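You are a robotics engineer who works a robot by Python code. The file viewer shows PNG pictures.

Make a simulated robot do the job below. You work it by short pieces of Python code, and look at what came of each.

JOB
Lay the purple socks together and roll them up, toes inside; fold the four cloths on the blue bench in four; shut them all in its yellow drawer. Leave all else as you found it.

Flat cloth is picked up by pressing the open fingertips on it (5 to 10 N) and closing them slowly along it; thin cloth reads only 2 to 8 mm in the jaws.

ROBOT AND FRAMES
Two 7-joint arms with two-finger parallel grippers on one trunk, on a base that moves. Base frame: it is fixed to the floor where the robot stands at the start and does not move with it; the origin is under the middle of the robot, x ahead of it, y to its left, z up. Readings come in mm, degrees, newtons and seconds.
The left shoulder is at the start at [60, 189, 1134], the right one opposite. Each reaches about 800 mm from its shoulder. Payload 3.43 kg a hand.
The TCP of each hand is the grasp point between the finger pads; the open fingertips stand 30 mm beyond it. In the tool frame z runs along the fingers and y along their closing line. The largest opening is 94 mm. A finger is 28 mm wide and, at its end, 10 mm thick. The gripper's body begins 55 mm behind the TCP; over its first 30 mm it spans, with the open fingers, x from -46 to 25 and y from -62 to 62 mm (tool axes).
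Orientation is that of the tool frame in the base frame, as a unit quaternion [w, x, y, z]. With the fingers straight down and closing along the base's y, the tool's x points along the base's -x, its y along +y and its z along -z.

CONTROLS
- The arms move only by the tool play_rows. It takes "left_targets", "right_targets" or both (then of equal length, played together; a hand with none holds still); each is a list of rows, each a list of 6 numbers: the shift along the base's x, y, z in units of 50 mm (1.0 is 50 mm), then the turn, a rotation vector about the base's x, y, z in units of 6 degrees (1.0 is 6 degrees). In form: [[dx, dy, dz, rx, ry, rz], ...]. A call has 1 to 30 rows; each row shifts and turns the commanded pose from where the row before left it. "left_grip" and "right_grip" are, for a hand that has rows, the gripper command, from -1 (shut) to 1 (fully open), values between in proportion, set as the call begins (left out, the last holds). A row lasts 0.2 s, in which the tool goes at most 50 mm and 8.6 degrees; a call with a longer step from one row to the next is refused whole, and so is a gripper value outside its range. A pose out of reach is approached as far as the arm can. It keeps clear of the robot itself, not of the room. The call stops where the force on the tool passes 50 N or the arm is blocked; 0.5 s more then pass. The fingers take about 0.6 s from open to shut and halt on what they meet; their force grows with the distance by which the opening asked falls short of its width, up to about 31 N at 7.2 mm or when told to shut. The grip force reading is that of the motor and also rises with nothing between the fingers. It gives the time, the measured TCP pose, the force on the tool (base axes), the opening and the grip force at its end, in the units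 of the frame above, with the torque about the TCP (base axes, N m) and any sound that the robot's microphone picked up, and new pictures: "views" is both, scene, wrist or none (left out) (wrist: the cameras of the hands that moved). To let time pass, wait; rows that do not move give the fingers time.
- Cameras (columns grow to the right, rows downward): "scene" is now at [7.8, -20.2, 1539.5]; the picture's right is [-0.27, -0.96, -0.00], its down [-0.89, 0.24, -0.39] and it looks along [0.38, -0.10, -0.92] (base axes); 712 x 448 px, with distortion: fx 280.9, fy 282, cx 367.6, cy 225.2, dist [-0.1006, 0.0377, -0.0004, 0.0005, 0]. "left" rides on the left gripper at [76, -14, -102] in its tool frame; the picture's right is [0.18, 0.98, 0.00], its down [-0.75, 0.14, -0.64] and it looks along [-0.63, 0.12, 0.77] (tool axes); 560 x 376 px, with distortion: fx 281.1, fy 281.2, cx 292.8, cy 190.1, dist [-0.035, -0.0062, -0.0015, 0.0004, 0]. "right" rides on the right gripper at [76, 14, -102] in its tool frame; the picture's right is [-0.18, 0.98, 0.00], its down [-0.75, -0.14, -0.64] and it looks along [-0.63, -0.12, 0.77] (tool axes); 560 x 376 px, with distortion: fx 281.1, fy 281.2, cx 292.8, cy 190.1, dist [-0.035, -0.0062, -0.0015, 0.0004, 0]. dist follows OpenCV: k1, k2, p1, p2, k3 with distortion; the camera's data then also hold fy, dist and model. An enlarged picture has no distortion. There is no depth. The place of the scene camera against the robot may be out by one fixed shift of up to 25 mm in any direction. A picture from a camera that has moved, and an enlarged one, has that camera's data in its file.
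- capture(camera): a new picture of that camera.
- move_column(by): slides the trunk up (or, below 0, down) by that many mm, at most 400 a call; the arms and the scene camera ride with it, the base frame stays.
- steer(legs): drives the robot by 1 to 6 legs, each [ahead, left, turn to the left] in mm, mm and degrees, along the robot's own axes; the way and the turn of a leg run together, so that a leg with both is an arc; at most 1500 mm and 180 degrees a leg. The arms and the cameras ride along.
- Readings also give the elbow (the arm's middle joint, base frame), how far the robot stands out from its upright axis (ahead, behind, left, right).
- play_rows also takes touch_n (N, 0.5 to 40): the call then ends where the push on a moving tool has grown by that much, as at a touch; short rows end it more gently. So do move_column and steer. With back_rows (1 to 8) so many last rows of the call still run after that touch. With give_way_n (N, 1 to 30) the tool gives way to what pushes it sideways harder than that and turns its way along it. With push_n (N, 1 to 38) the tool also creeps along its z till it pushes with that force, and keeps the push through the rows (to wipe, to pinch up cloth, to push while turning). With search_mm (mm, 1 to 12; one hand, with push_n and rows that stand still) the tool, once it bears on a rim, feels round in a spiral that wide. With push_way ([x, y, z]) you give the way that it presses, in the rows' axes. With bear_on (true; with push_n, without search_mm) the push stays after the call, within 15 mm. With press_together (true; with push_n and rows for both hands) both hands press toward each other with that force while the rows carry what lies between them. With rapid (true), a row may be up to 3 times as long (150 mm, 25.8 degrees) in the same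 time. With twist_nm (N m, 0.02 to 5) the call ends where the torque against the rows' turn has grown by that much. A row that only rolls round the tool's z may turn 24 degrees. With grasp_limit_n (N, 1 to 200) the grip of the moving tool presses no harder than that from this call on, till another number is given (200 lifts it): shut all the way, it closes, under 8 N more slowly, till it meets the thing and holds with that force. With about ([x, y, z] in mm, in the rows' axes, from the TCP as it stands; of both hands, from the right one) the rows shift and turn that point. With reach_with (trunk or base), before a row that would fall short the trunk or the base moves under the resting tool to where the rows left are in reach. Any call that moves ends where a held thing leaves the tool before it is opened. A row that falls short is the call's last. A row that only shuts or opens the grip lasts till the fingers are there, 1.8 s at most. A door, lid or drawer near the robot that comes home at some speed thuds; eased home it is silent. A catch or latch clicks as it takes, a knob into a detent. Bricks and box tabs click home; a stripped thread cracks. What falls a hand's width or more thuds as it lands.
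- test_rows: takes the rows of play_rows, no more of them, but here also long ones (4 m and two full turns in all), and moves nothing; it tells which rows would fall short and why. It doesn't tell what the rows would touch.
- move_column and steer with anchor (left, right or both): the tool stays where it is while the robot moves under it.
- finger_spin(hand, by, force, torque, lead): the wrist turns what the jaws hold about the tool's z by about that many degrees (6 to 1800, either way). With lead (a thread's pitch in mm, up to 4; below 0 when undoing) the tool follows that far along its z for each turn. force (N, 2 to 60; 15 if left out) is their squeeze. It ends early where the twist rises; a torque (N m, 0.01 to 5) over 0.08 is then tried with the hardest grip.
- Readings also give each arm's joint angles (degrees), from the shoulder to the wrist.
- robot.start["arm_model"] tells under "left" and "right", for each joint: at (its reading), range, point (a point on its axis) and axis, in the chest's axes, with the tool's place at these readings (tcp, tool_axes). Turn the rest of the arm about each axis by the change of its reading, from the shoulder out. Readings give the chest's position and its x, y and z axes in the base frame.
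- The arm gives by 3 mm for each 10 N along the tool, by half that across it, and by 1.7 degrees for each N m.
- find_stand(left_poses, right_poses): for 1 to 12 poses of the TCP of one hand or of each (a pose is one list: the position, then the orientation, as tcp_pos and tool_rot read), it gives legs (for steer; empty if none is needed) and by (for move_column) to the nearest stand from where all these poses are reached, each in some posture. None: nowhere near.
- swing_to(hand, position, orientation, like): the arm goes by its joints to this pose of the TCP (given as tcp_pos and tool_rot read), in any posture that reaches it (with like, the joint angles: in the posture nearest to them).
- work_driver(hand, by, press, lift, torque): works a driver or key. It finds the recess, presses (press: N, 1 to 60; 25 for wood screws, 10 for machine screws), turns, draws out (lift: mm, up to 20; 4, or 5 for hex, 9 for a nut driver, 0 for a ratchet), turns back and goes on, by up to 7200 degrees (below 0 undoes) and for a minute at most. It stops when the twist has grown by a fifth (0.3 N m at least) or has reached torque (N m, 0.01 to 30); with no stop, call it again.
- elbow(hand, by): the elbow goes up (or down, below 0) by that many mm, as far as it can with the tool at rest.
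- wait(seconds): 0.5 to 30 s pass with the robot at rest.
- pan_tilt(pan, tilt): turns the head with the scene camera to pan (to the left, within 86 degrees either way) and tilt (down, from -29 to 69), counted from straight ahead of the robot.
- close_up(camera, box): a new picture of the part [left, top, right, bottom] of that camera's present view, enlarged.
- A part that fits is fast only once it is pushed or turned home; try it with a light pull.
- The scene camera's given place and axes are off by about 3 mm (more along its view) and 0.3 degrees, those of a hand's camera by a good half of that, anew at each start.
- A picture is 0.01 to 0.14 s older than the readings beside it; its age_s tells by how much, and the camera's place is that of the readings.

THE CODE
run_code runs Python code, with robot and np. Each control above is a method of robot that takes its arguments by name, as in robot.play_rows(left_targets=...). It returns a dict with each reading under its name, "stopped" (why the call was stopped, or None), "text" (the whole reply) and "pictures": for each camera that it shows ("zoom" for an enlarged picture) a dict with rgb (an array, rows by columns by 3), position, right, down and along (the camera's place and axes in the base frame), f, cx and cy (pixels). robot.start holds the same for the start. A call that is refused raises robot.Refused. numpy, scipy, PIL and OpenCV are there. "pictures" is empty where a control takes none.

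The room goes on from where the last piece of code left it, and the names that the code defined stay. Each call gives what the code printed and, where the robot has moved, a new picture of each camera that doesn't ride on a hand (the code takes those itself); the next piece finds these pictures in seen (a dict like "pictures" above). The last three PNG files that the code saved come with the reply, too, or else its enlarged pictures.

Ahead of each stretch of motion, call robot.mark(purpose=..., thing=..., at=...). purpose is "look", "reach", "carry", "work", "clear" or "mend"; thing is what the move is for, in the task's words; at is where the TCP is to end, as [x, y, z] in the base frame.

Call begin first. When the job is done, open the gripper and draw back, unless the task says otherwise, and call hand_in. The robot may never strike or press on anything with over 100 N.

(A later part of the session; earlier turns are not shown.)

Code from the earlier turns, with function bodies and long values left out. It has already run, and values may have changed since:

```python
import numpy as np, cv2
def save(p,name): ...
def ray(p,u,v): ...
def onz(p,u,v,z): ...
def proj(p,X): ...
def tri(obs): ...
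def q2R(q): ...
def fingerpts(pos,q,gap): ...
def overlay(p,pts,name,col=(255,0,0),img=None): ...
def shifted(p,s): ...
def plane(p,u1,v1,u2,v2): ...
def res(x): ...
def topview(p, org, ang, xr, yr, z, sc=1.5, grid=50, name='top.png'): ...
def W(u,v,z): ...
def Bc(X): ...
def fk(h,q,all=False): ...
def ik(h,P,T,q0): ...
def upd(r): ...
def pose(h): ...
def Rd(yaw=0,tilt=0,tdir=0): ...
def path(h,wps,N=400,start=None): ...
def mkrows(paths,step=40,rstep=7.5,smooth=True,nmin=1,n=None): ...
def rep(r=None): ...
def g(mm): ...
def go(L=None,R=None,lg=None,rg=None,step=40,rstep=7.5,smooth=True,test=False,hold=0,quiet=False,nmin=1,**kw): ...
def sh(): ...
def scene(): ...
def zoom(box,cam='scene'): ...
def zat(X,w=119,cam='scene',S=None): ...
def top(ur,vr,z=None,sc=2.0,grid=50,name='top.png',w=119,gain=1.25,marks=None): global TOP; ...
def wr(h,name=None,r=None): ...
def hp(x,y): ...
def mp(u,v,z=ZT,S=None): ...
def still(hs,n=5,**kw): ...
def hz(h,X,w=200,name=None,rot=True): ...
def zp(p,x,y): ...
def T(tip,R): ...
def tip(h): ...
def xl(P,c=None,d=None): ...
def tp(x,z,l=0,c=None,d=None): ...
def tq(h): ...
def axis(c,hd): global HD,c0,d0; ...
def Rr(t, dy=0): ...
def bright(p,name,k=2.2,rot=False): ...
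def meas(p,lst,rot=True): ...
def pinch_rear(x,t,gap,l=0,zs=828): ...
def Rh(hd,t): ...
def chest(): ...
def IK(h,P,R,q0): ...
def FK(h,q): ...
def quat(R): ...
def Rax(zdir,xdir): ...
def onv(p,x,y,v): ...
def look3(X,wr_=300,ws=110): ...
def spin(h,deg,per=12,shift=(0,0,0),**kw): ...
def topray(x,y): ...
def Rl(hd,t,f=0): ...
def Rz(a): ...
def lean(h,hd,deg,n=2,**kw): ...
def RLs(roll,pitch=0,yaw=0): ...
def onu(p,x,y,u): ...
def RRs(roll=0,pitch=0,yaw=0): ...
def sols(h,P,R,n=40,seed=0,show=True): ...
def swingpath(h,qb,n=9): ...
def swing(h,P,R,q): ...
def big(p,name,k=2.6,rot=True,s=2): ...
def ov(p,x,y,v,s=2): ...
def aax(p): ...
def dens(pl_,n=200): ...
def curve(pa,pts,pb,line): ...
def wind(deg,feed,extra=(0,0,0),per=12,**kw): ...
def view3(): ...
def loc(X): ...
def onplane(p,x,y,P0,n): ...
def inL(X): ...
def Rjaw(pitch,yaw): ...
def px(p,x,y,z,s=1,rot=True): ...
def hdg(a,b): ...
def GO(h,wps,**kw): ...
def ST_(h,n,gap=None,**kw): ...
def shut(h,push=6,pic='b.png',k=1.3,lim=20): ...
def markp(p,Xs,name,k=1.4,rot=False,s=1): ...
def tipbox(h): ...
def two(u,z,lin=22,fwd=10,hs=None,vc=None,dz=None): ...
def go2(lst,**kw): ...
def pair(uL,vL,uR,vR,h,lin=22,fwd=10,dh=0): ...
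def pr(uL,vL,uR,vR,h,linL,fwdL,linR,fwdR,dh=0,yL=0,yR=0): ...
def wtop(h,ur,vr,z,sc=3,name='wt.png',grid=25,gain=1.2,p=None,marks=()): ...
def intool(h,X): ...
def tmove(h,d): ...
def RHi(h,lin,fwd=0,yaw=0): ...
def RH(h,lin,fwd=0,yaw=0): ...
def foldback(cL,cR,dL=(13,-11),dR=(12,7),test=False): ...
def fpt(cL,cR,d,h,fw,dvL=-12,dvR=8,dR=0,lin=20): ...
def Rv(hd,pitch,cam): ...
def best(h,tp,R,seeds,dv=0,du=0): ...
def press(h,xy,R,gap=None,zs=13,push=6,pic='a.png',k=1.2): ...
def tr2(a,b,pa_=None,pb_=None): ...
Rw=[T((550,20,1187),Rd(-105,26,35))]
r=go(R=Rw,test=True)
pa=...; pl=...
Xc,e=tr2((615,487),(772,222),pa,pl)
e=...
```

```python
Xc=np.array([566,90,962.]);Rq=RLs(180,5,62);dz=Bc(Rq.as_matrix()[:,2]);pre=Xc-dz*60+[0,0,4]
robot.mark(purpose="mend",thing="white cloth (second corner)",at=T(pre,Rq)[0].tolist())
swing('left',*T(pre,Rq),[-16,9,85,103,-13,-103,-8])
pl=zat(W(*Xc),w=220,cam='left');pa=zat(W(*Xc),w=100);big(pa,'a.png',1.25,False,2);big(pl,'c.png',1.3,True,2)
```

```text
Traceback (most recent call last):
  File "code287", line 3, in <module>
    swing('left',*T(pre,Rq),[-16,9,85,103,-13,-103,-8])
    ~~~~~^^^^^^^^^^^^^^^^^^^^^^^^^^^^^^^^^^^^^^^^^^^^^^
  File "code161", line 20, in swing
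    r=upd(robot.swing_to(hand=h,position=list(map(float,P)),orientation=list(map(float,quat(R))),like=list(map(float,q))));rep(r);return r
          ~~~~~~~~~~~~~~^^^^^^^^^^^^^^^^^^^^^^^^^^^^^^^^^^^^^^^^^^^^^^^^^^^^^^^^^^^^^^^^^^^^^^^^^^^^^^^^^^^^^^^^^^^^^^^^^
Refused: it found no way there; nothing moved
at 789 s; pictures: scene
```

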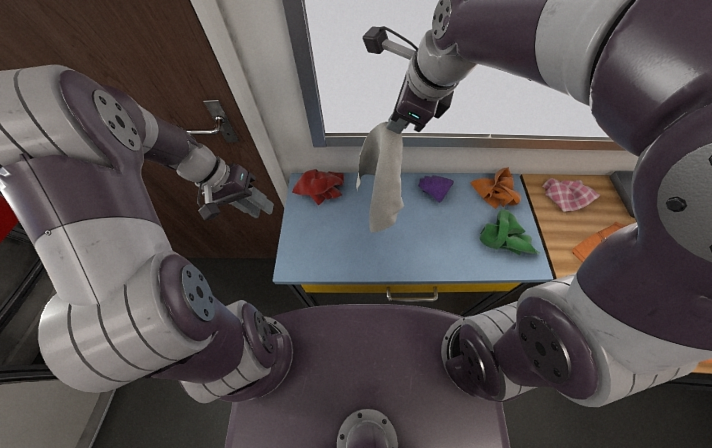

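```python
Rw=[T((578,15,1187),Rd(-130,27,30))]
r=go(R=Rw,test=True)
if 'every row' in r['text']:
    go(R=Rw,hold=5,rstep=4,step=8)
    pl=zat(W(605,75,955),w=200,cam='left');pa=zat(W(605,75,960),w=110);pb=zat(W(605,75,960),w=200,cam='right')
    big(pa,'a.png',1.25,False,2);big(pl,'c.png',1.25,True,2);big(pb,'b.png',1.25,True,2)
```

```text
4 every row is in reach
left: uvz [ 499.7  323.6 1005.1] z[ 0.01 -0.42 -0.91] y[ 0.    0.91 -0.42] F [-0.4 -0.  -0.5] gap 30.6 gf 0.1 q [25, 5, 42, 94, 28, 54, -45]
right: uvz [ 566.5    8.3 1213.9] z[ 0.4   0.23 -0.89] y[ 0.73 -0.66  0.16] F [-0.4  1.  -0.8] gap 1.9 gf 18.3 q [-14, 2, 0, 107, 10, 45, 139]
t 794.4 stopped None
["right joints allow a turn about the tool's z of: [30.0, -310.0]"]
at 796 s; pictures: scene, a.png, c.png, b.png
```

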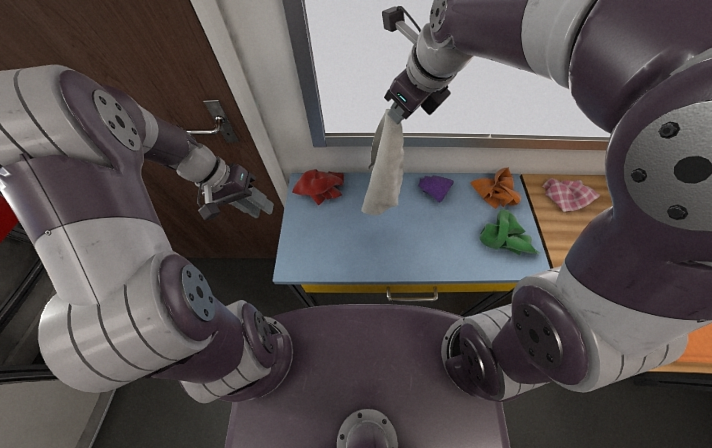

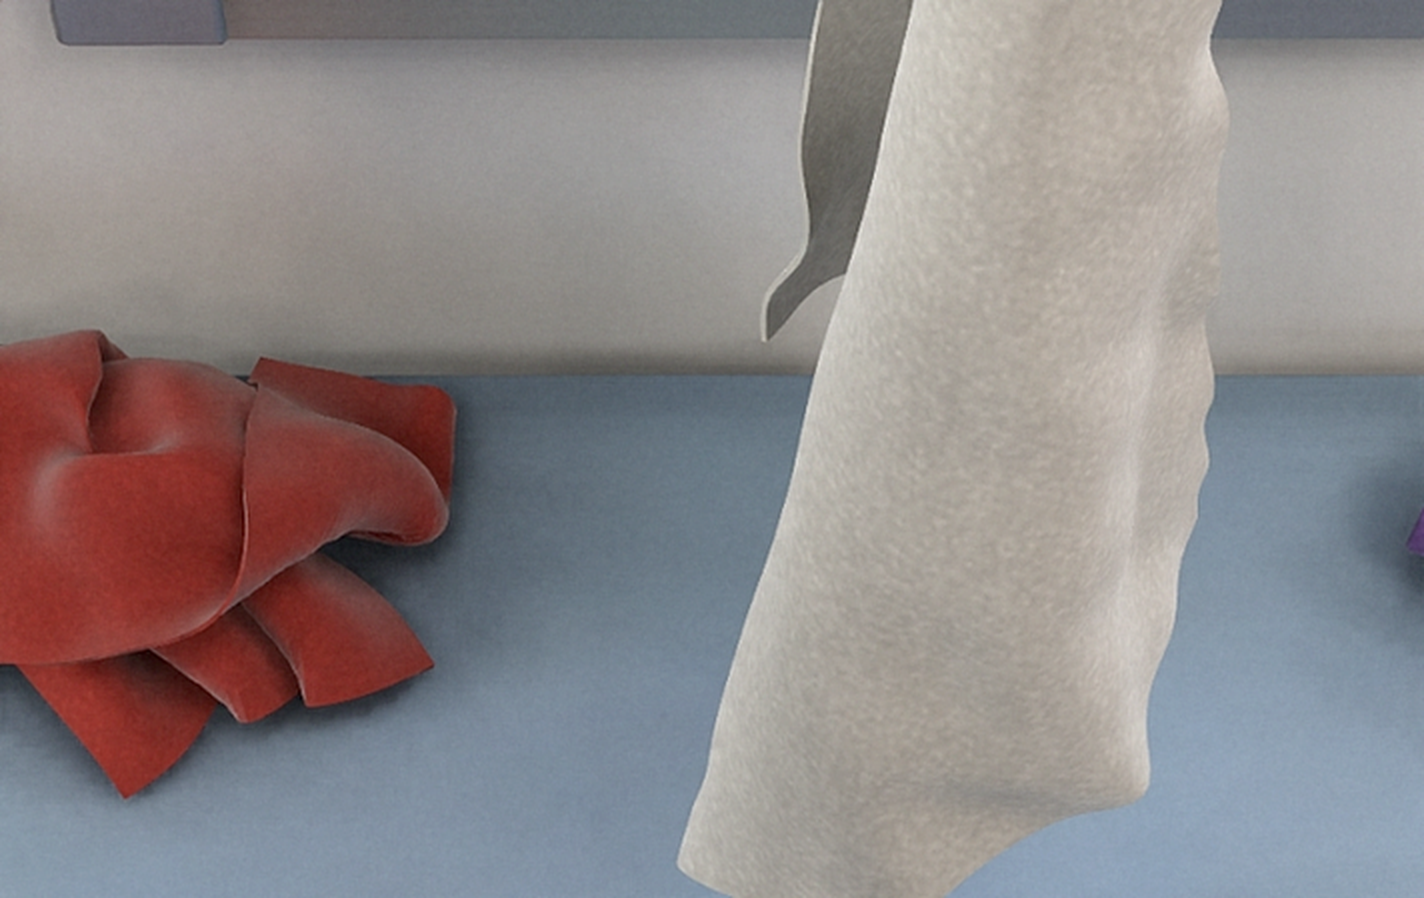

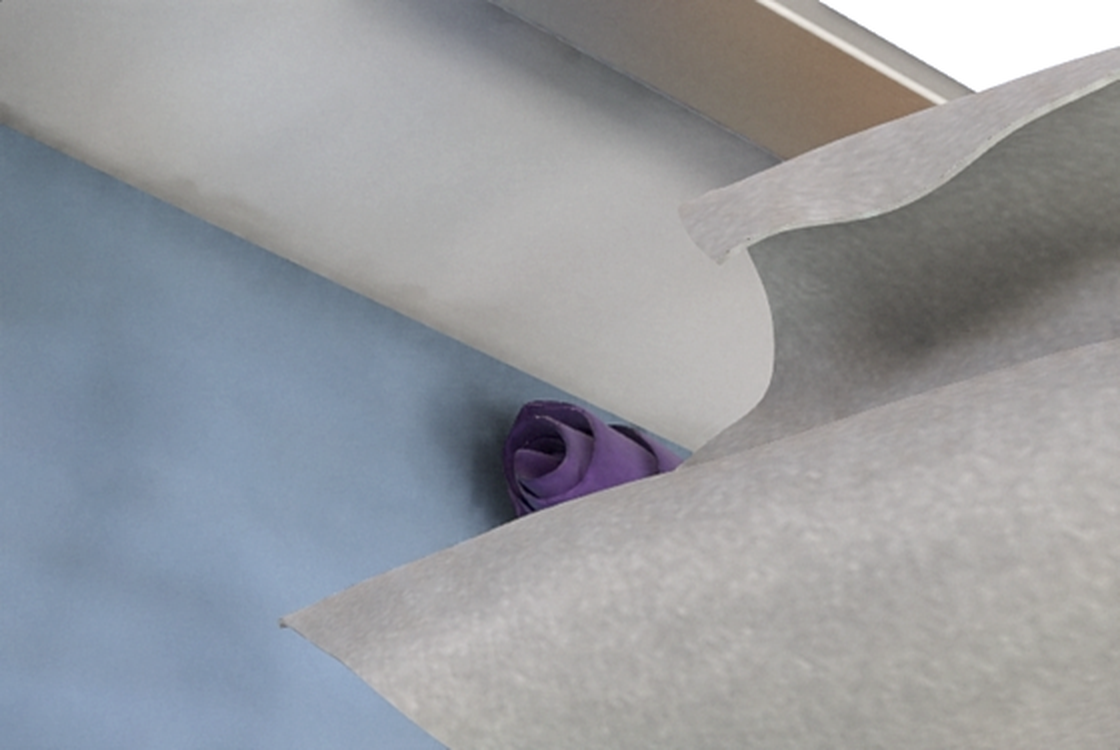

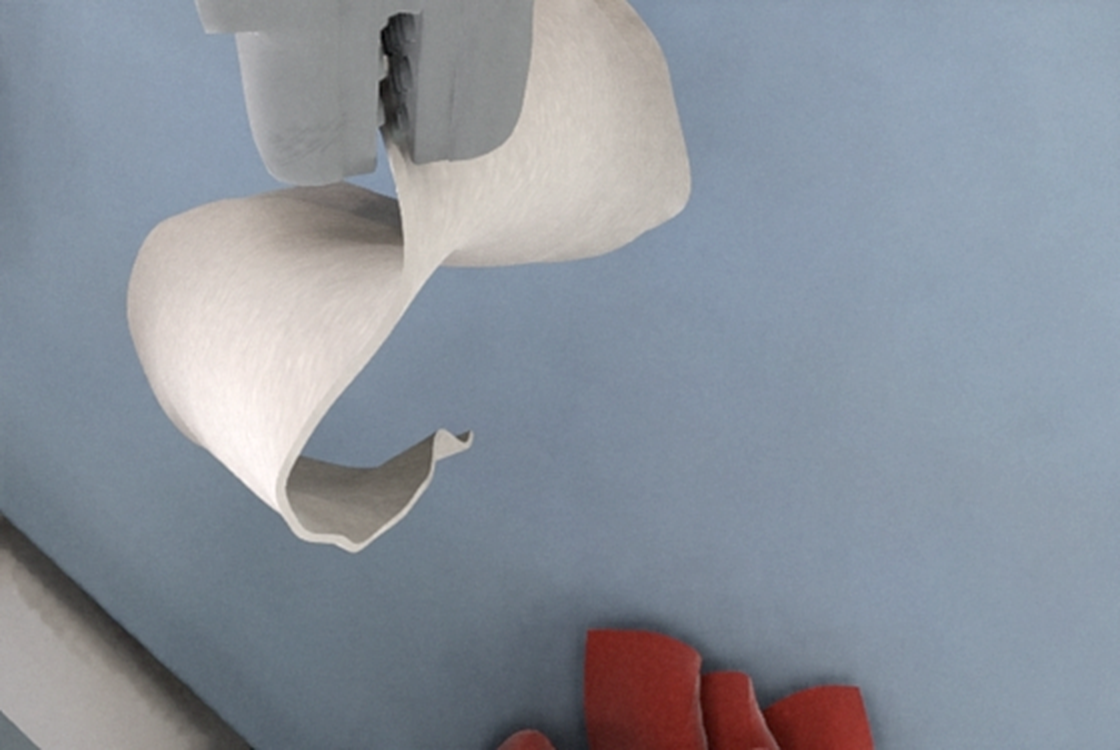

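```python
pl=zat(W(605,75,955),w=200,cam='left');pa2=zat(W(605,75,960),w=110)
big(pa2,'a.png',1.25,False,2);big(pl,'c.png',1.25,True,2)
Xc,e=tr2((765,341),(472,433),pa,pb);print(Xc,e,tr2((765,341),(722,263),pa,pl))
Xc=tr2((765,341),(722,263),pa,pl)[0]
Rq=RLs(180,5,45);dz=Bc(Rq.as_matrix()[:,2]);pre=Xc-dz*62+[0,0,4]
for q in sols('left',*T(pre,Rq),n=20): swingpath('left',q,7)
```

```text
[626.4  66.6 970.8] [1.9, 1.9] (array([624.8,  64.7, 972. ]), [0.2, 0.2])
   [3, 24, 59, 102, -48, -90, -8] margin 25.0
[ 499.  325. 1006.] [ 0.01 -0.42 -0.91] cam [ 422.  368. 1098.] elb [ 318.  327. 1379.] wr [ 497.  411. 1192.]
[518. 365. 948.] [ 0.1  -0.11 -0.99] cam [ 433.  381. 1041.] elb [ 338.  324. 1363.] wr [ 498.  387. 1151.]
[555. 381. 919.] [ 0.31  0.09 -0.95] cam [453. 388. 994.] elb [ 356.  319. 1346.] wr [ 492.  362. 1113.]
[597. 355. 910.] [ 0.57  0.09 -0.82] cam [480. 377. 957.] elb [ 372.  310. 1327.] wr [ 480.  337. 1078.]
[621. 289. 917.] [ 0.77 -0.12 -0.63] cam [504. 339. 928.] elb [ 386.  300. 1308.] wr [ 463.  314. 1046.]
[609. 203. 941.] [ 0.82 -0.43 -0.38] cam [510. 278. 911.] elb [ 398.  288. 1287.] wr [ 441.  292. 1018.]
[560. 129. 982.] [ 0.71 -0.7  -0.06] cam [488. 208. 912.] elb [ 406.  274. 1267.] wr [415. 274. 994.]
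at 796 s; pictures: a.png, c.png
```

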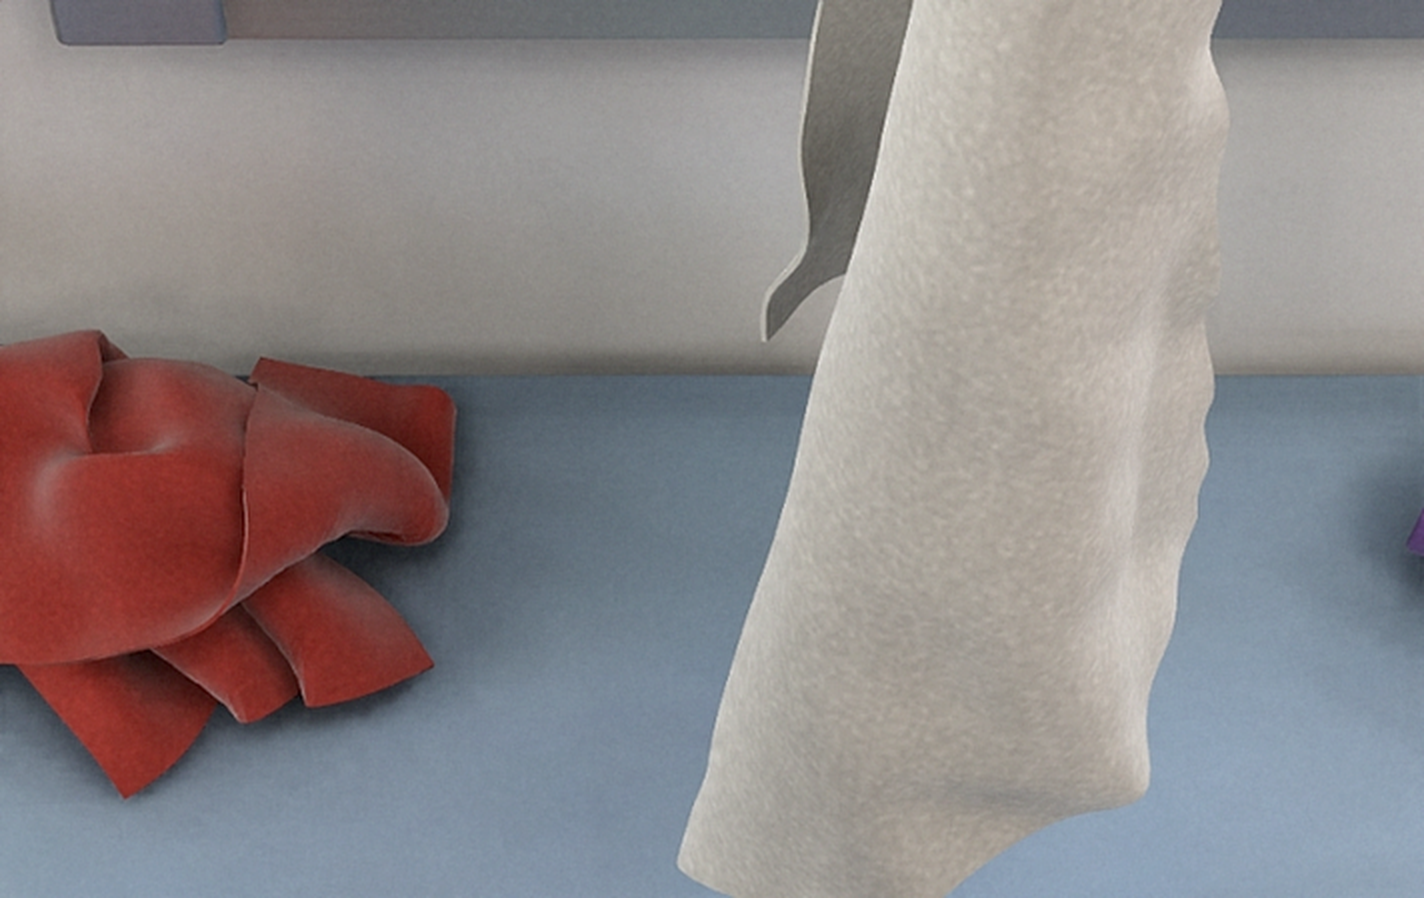

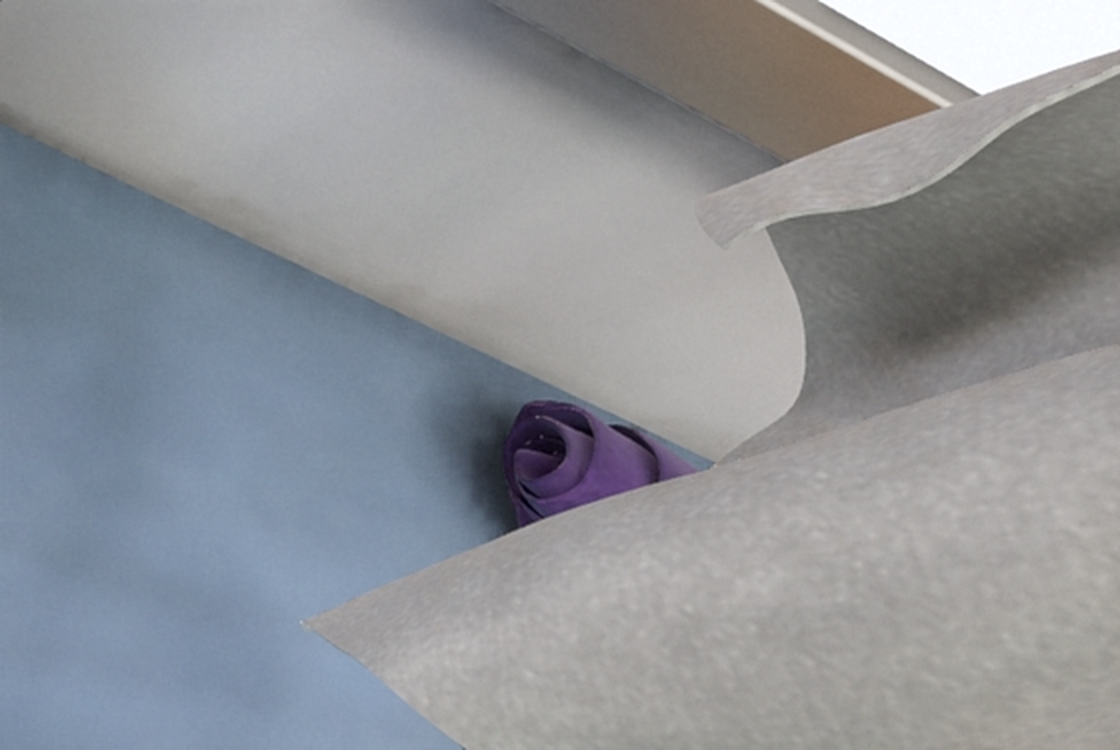

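```python
print(tr2((680,865),(303,623),pa2,pl))
for X_,e in curve(pa2,[(x/2,y/2) for x,y in [(725,690),(775,545),(810,400)]],pl,[zp(pl,x/2,y/2) for x,y in [(303,623),(520,530),(720,465),(900,410),(1119,345)]]): print('lobe side',Bc(X_).round(1),e)
Rq=RLs(180,5,35);dz=Bc(Rq.as_matrix()[:,2]);pre=Xc-dz*62+[0,0,4]
swing('left',*T(pre,Rq),[8,26,56,100,-60,-86,-6])
pl=zat(W(*Xc),w=220,cam='left');pa=zat(W(*Xc),w=100);big(pa,'a.png',1.25,False,2);big(pl,'c.png',1.3,True,2)
```

```text
(array([566.8,  83.2, 874.2]), [3.7, 3.7])
lobe side [579.6  73.2 915.2] [0.1, 0.1]
lobe side [586.2  62.9 955.2] [0.1, 0.1]
lobe side [589.   56.3 996.3] [0.1, 0.1]
left: uvz [571.7 139.7 982.6] z[ 0.58 -0.81 -0.07] y[0.82 0.57 0.05] F [-0.3 -0.  -0.3] gap 30.6 gf 0.2 q [10, 28, 53, 98, -64, -85, -2]
right: uvz [ 566.5    7.9 1214. ] z[ 0.4   0.23 -0.89] y[ 0.73 -0.66  0.16] F [-0.5  0.8 -0.9] gap 1.9 gf 18.5 q [-15, 2, 0, 107, 10, 45, 139]
t 798.6 stopped None
at 799 s; pictures: scene, a.png, c.png
```

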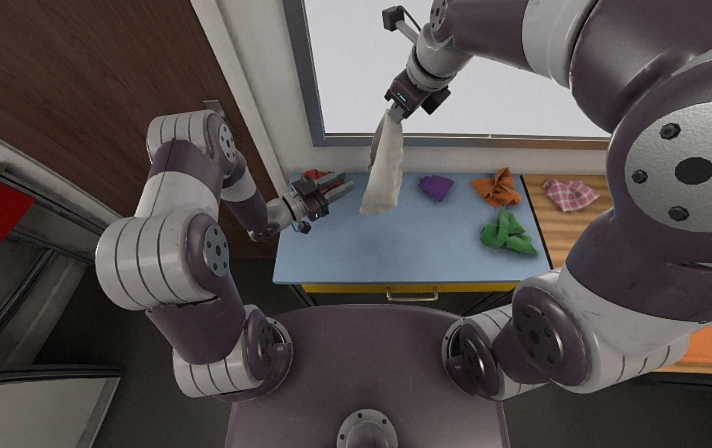

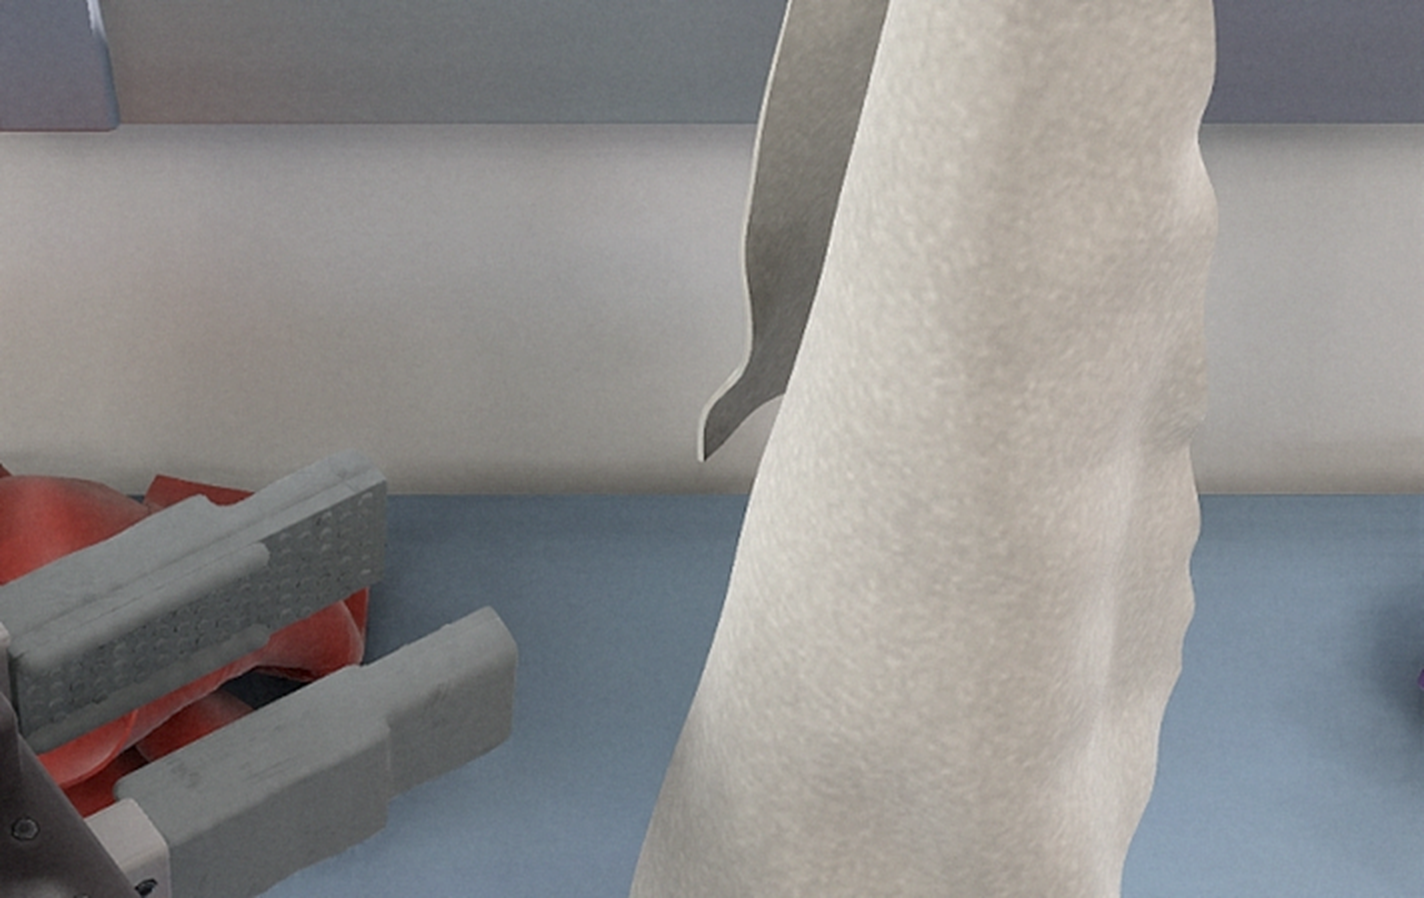

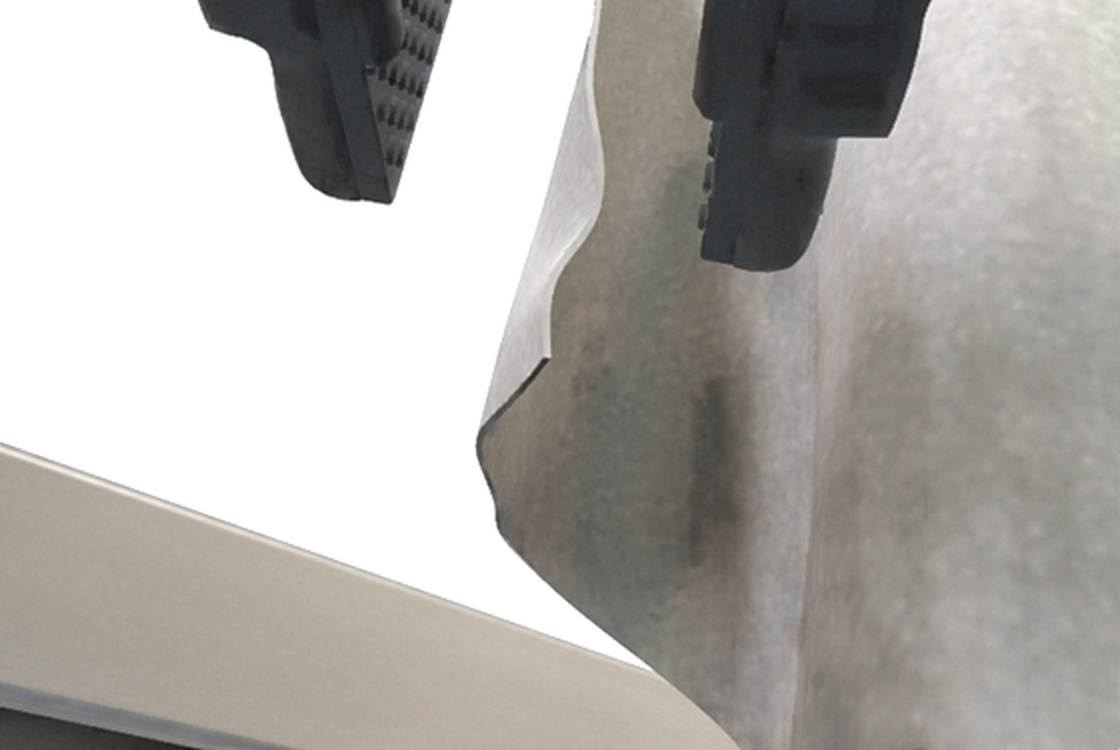

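```python
X,e=tri([(pa,701/2,461/2),(pl,*zp(pl,547/2,357/2))]);c=intool('left',X);print(Bc(X).round(1),e,c)
if e[0]<3 and 45<c[2]<80:
    GO('left',[tmove('left',[c[0]-6,c[1]+2,c[2]-20]),tmove('left',[c[0]-6,c[1]+2,c[2]+15])],step=22,quiet=True)
    pa=zat(W(*Xc),w=100);big(pa,'a.png',1.25,False,1)
    ST_('left',4,gap=0,grasp_limit_n=20)
    pl=zat(W(*tip('left')),w=220,cam='left');big(pl,'c.png',1.4,True,1);pa=zat(W(*Xc),w=100);big(pa,'b.png',1.25,False,1)
```

```text
[624.4  67.1 972. ] [0.7, 0.7] [ 4.1  0.9 60.2]
left: uvz [617.8  80.4 979.1] z[ 0.57 -0.82 -0.07] y[0.82 0.57 0.05] F [-0.7 -0.2 -0.3] gap 1.9 gf 18.6 q [-2, 33, 49, 91, -53, -81, 3]
right: uvz [ 566.3    7.7 1214.1] z[ 0.4   0.23 -0.89] y[ 0.73 -0.66  0.16] F [ 0.1  1.2 -0.6] gap 1.9 gf 18.8 q [-15, 2, 0, 107, 10, 45, 139]
t 801.9 stopped None
["left joints allow a turn about the tool's z of: [190.0, -170.0]"]
at 802 s; pictures: scene, a.png, c.png, b.png
```

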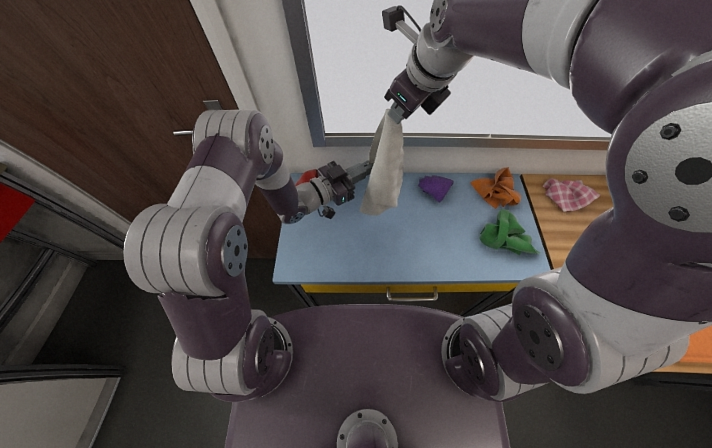

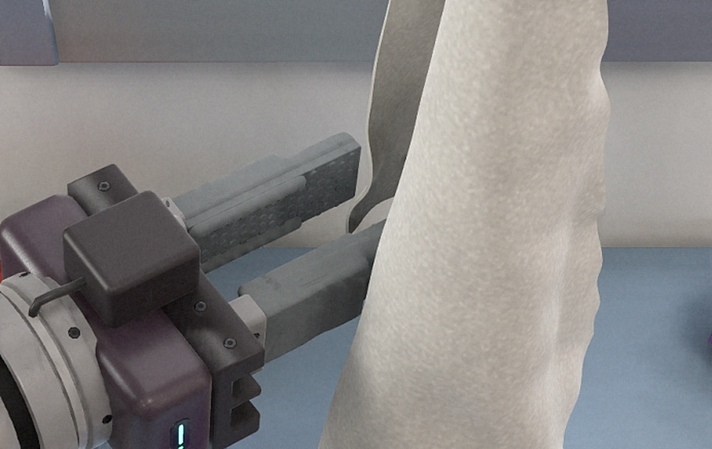

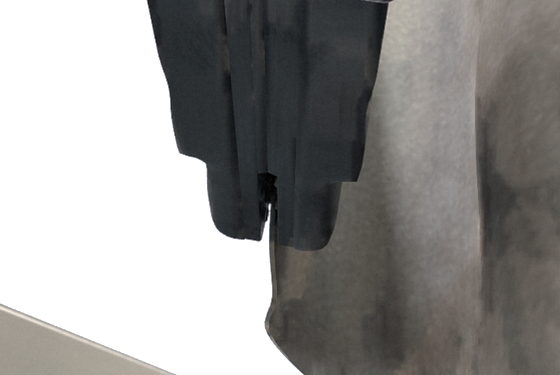

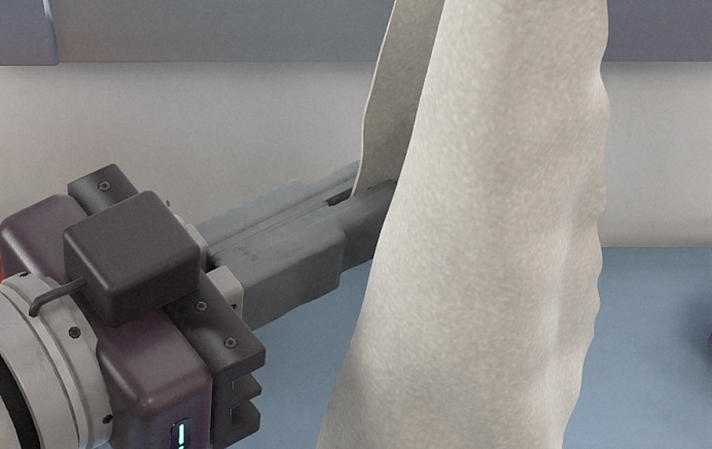

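```python
def tw(u,z,fw,vc=226,hs=117.5,lL=26,lR=28,dz=2,fR=None):
    return T((u,vc+hs,z),RH('left',lL,fw)),T((u,vc-hs,z+dz),RH('right',lR,fw if fR is None else fR))
sp=[(T((598,180,992),RH('left',60,10,12)),T((560,45,1168),Rd(-110,28,42))),(T((545,285,1035),RH('left',40,13)),T((530,85,1130),Rd(-98,30,55))),tw(500,1078,14)]
l1=[tw(385,1065,6),tw(362,1030,4),tw(362,1008,4)]
l2=[tw(440,1010,5),tw(510,1008,6),tw(605,915,8)]
r=go2(sp+l1+l2,test=True,step=25)
if 'every row' in r['text']:
    robot.mark(purpose="mend",thing="white cloth (spread it)",at=sp[-1][0][0].tolist())
    go2(sp,step=28,hold=1)
    big(zat(W(500,226,960),w=240),'a.png',1.25,False,2)
```

```text
32 every row is in reach
left: uvz [ 493.3  357.  1104.5] z[ 0.22 -0.44 -0.87] y[ 0.97 -0.    0.24] F [-0.4 -0.3 -0.9] gap 1.9 gf 18.3 q [35, 0, 24, 106, -146, -60, 32]
right: uvz [ 492.9   94.8 1104.9] z[ 0.22  0.47 -0.86] y[ 0.97 -0.01  0.24] F [-0.3  0.3 -0.4] gap 1.9 gf 18.7 q [-24, 1, 13, 120, 44, 29, 74]
t 805.7 stopped None
["left joints allow a turn about the tool's z of: [210.0, -140.0]", "right joints allow a turn about the tool's z of: [100.0, -250.0]"]
at 807 s; pictures: scene, a.png
```

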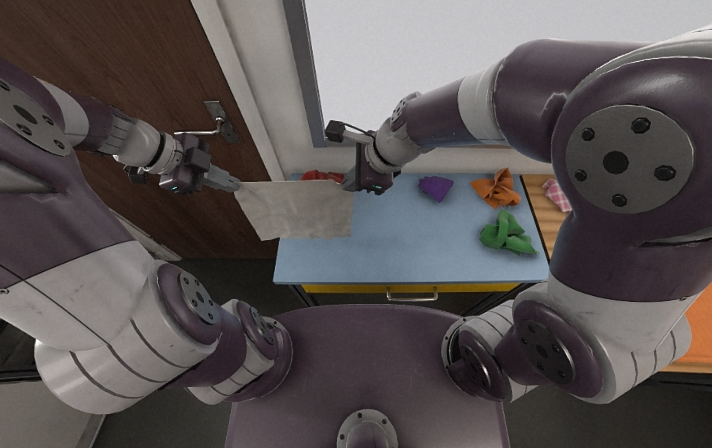

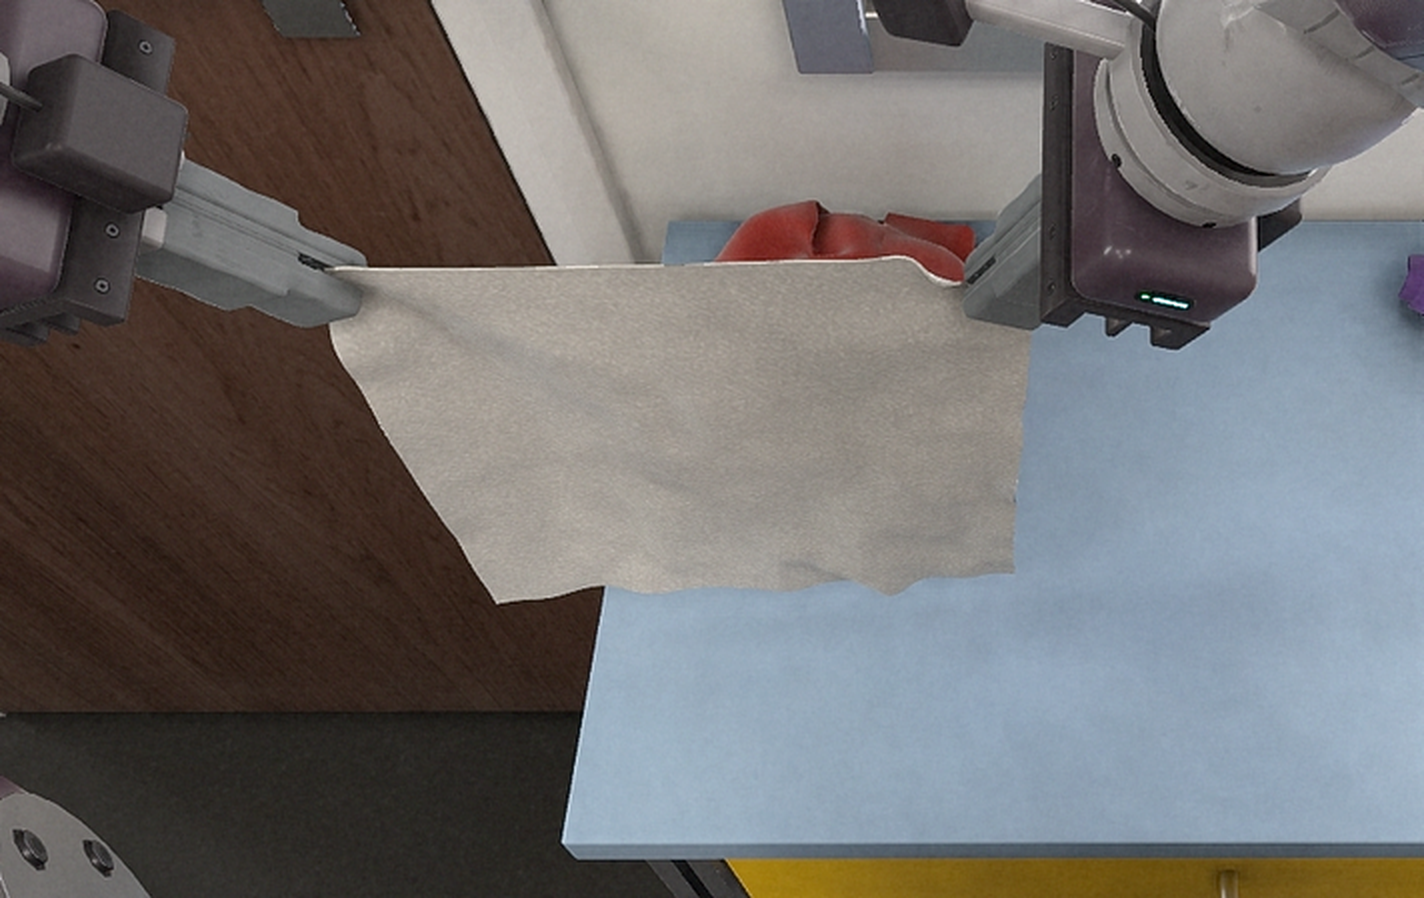

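```python
pa=zat(W(500,226,960),w=240);big(pa,'a.png',1.25,False,2)
for x,y in((497,602),(1014,572)):
    for uu in (485,500,515): print(uu,Bc(onu(pa,x/2,y/2,uu)).round(0) if True else '')
pl=wr('left');pb=wr('right')
```

```text
485 [327. 505. 852.]
500 [337. 523. 823.]
515 [346. 540. 793.]
485 [415. 274. 882.]
500 [428. 282. 853.]
515 [441. 289. 825.]
at 808 s; pictures: a.png, left.png, right.png
```

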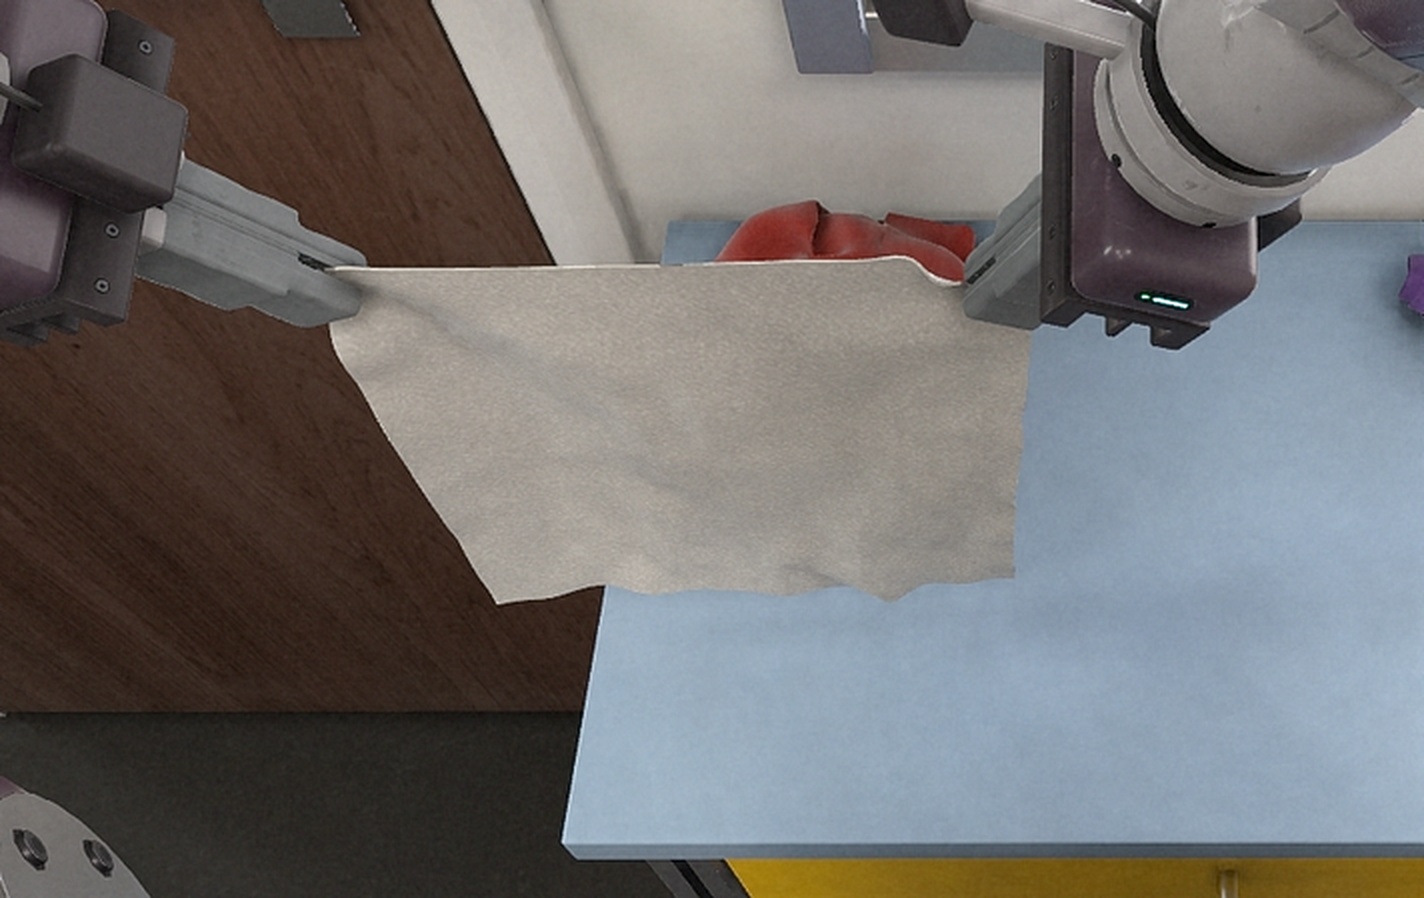

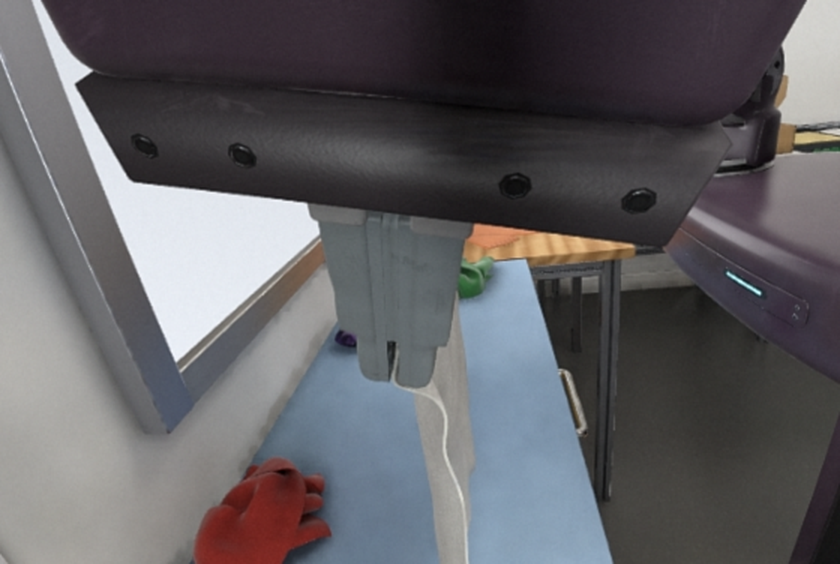

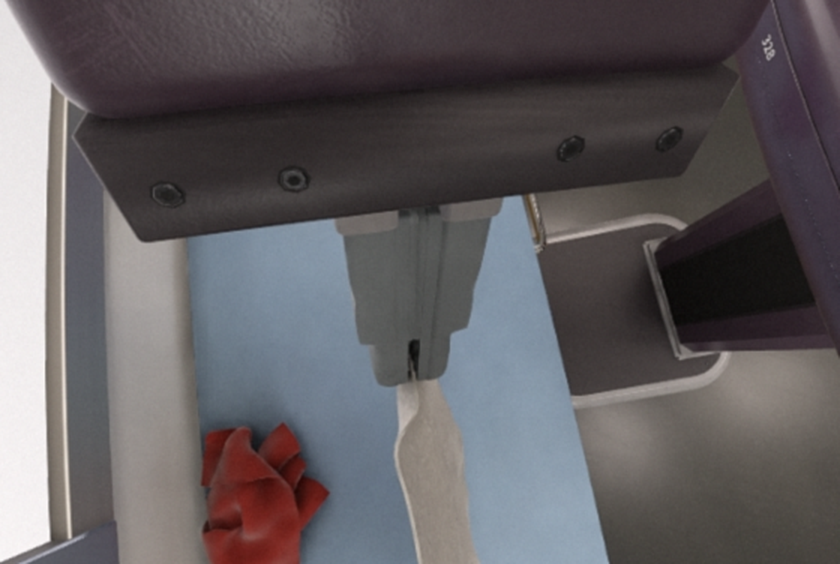

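```python
k=dict(vc=224,dz=-8)
l1=[tw(385,1065,6,**k),tw(362,1030,4,**k),tw(362,1008,4,**k)]
l2=[tw(440,1010,5,**k),tw(510,1008,6,**k),tw(600,915,8,**k)]
robot.mark(purpose="work",thing="white cloth (lay its lower half flat)",at=l2[-1][0][0].tolist())
go2(l1,step=35,quiet=True)
go2(l2,step=25)
top((380,700),(20,440),sc=2.4);
```

```text
left: uvz [596.4 354.6 940.9] z[ 0.12 -0.44 -0.89] y[ 0.99 -0.    0.13] F [-0.4 -1.  -0.5] gap 1.9 gf 18.6 q [25, 37, 19, 89, -142, -47, 33]
right: uvz [597.4  92.  933.3] z[ 0.12  0.47 -0.87] y[ 0.99 -0.    0.14] F [-0.5  1.4 -0.2] gap 1.9 gf 19.0 q [-16, 33, 25, 92, 62, 28, 49]
t 813.7 stopped None
["left joints allow a turn about the tool's z of: [210.0, -140.0]", "right joints allow a turn about the tool's z of: [130.0, -250.0]"]
at 814 s; pictures: scene, top.png
```

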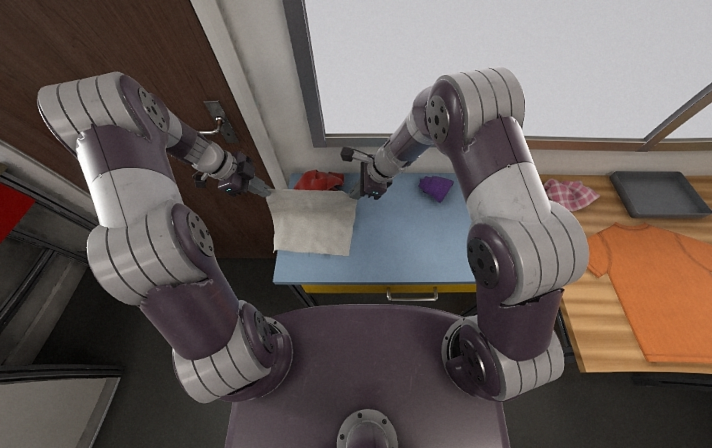

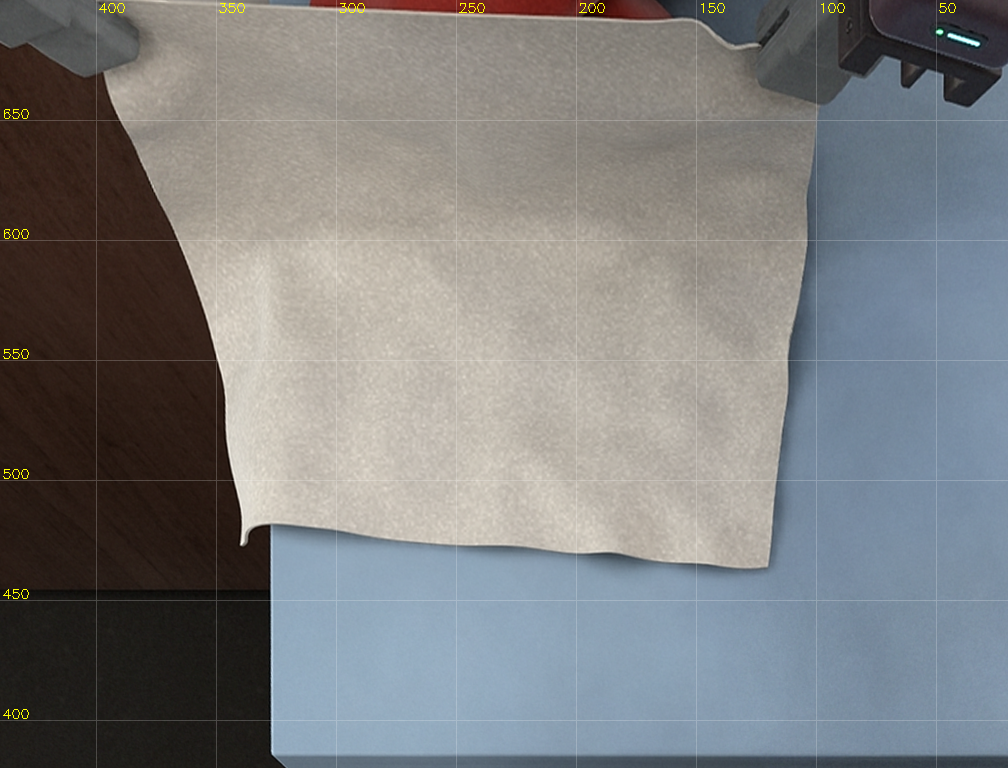

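```python
k=dict(vc=218,dz=14)
la=[tw(540,975,7,vc=221,dz=4),tw(490,1022,6,**k)]
lb=[tw(520,1005,6,**k),tw(605,917,8,**k)]
r=go2(la+lb,test=True,step=25)
if 'every row' in r['text']:
    robot.mark(purpose="mend",thing="white cloth (lay it square)",at=lb[-1][0][0].tolist())
    go2(la,step=25,quiet=True)
    top((380,700),(20,440),sc=1.6,name='a.png')
    go2(lb,step=25)
    top((380,700),(20,440),sc=2.4);
```

```text
14 every row is in reach
left: uvz [601.3 348.1 943.9] z[ 0.13 -0.44 -0.89] y[0.99 0.01 0.14] F [-0.5 -0.2 -0.4] gap 1.9 gf 19.3 q [24, 37, 19, 89, -142, -47, 35]
right: uvz [602.6  87.1 957.4] z[ 0.12  0.47 -0.87] y[0.99 0.   0.14] F [-0.7  0.4  0. ] gap 1.9 gf 18.4 q [-15, 31, 21, 93, 56, 31, 55]
t 819.1 stopped None
["left joints allow a turn about the tool's z of: [210.0, -140.0]", "right joints allow a turn about the tool's z of: [120.0, -250.0]"]
at 819 s; pictures: scene, a.png, top.png
```

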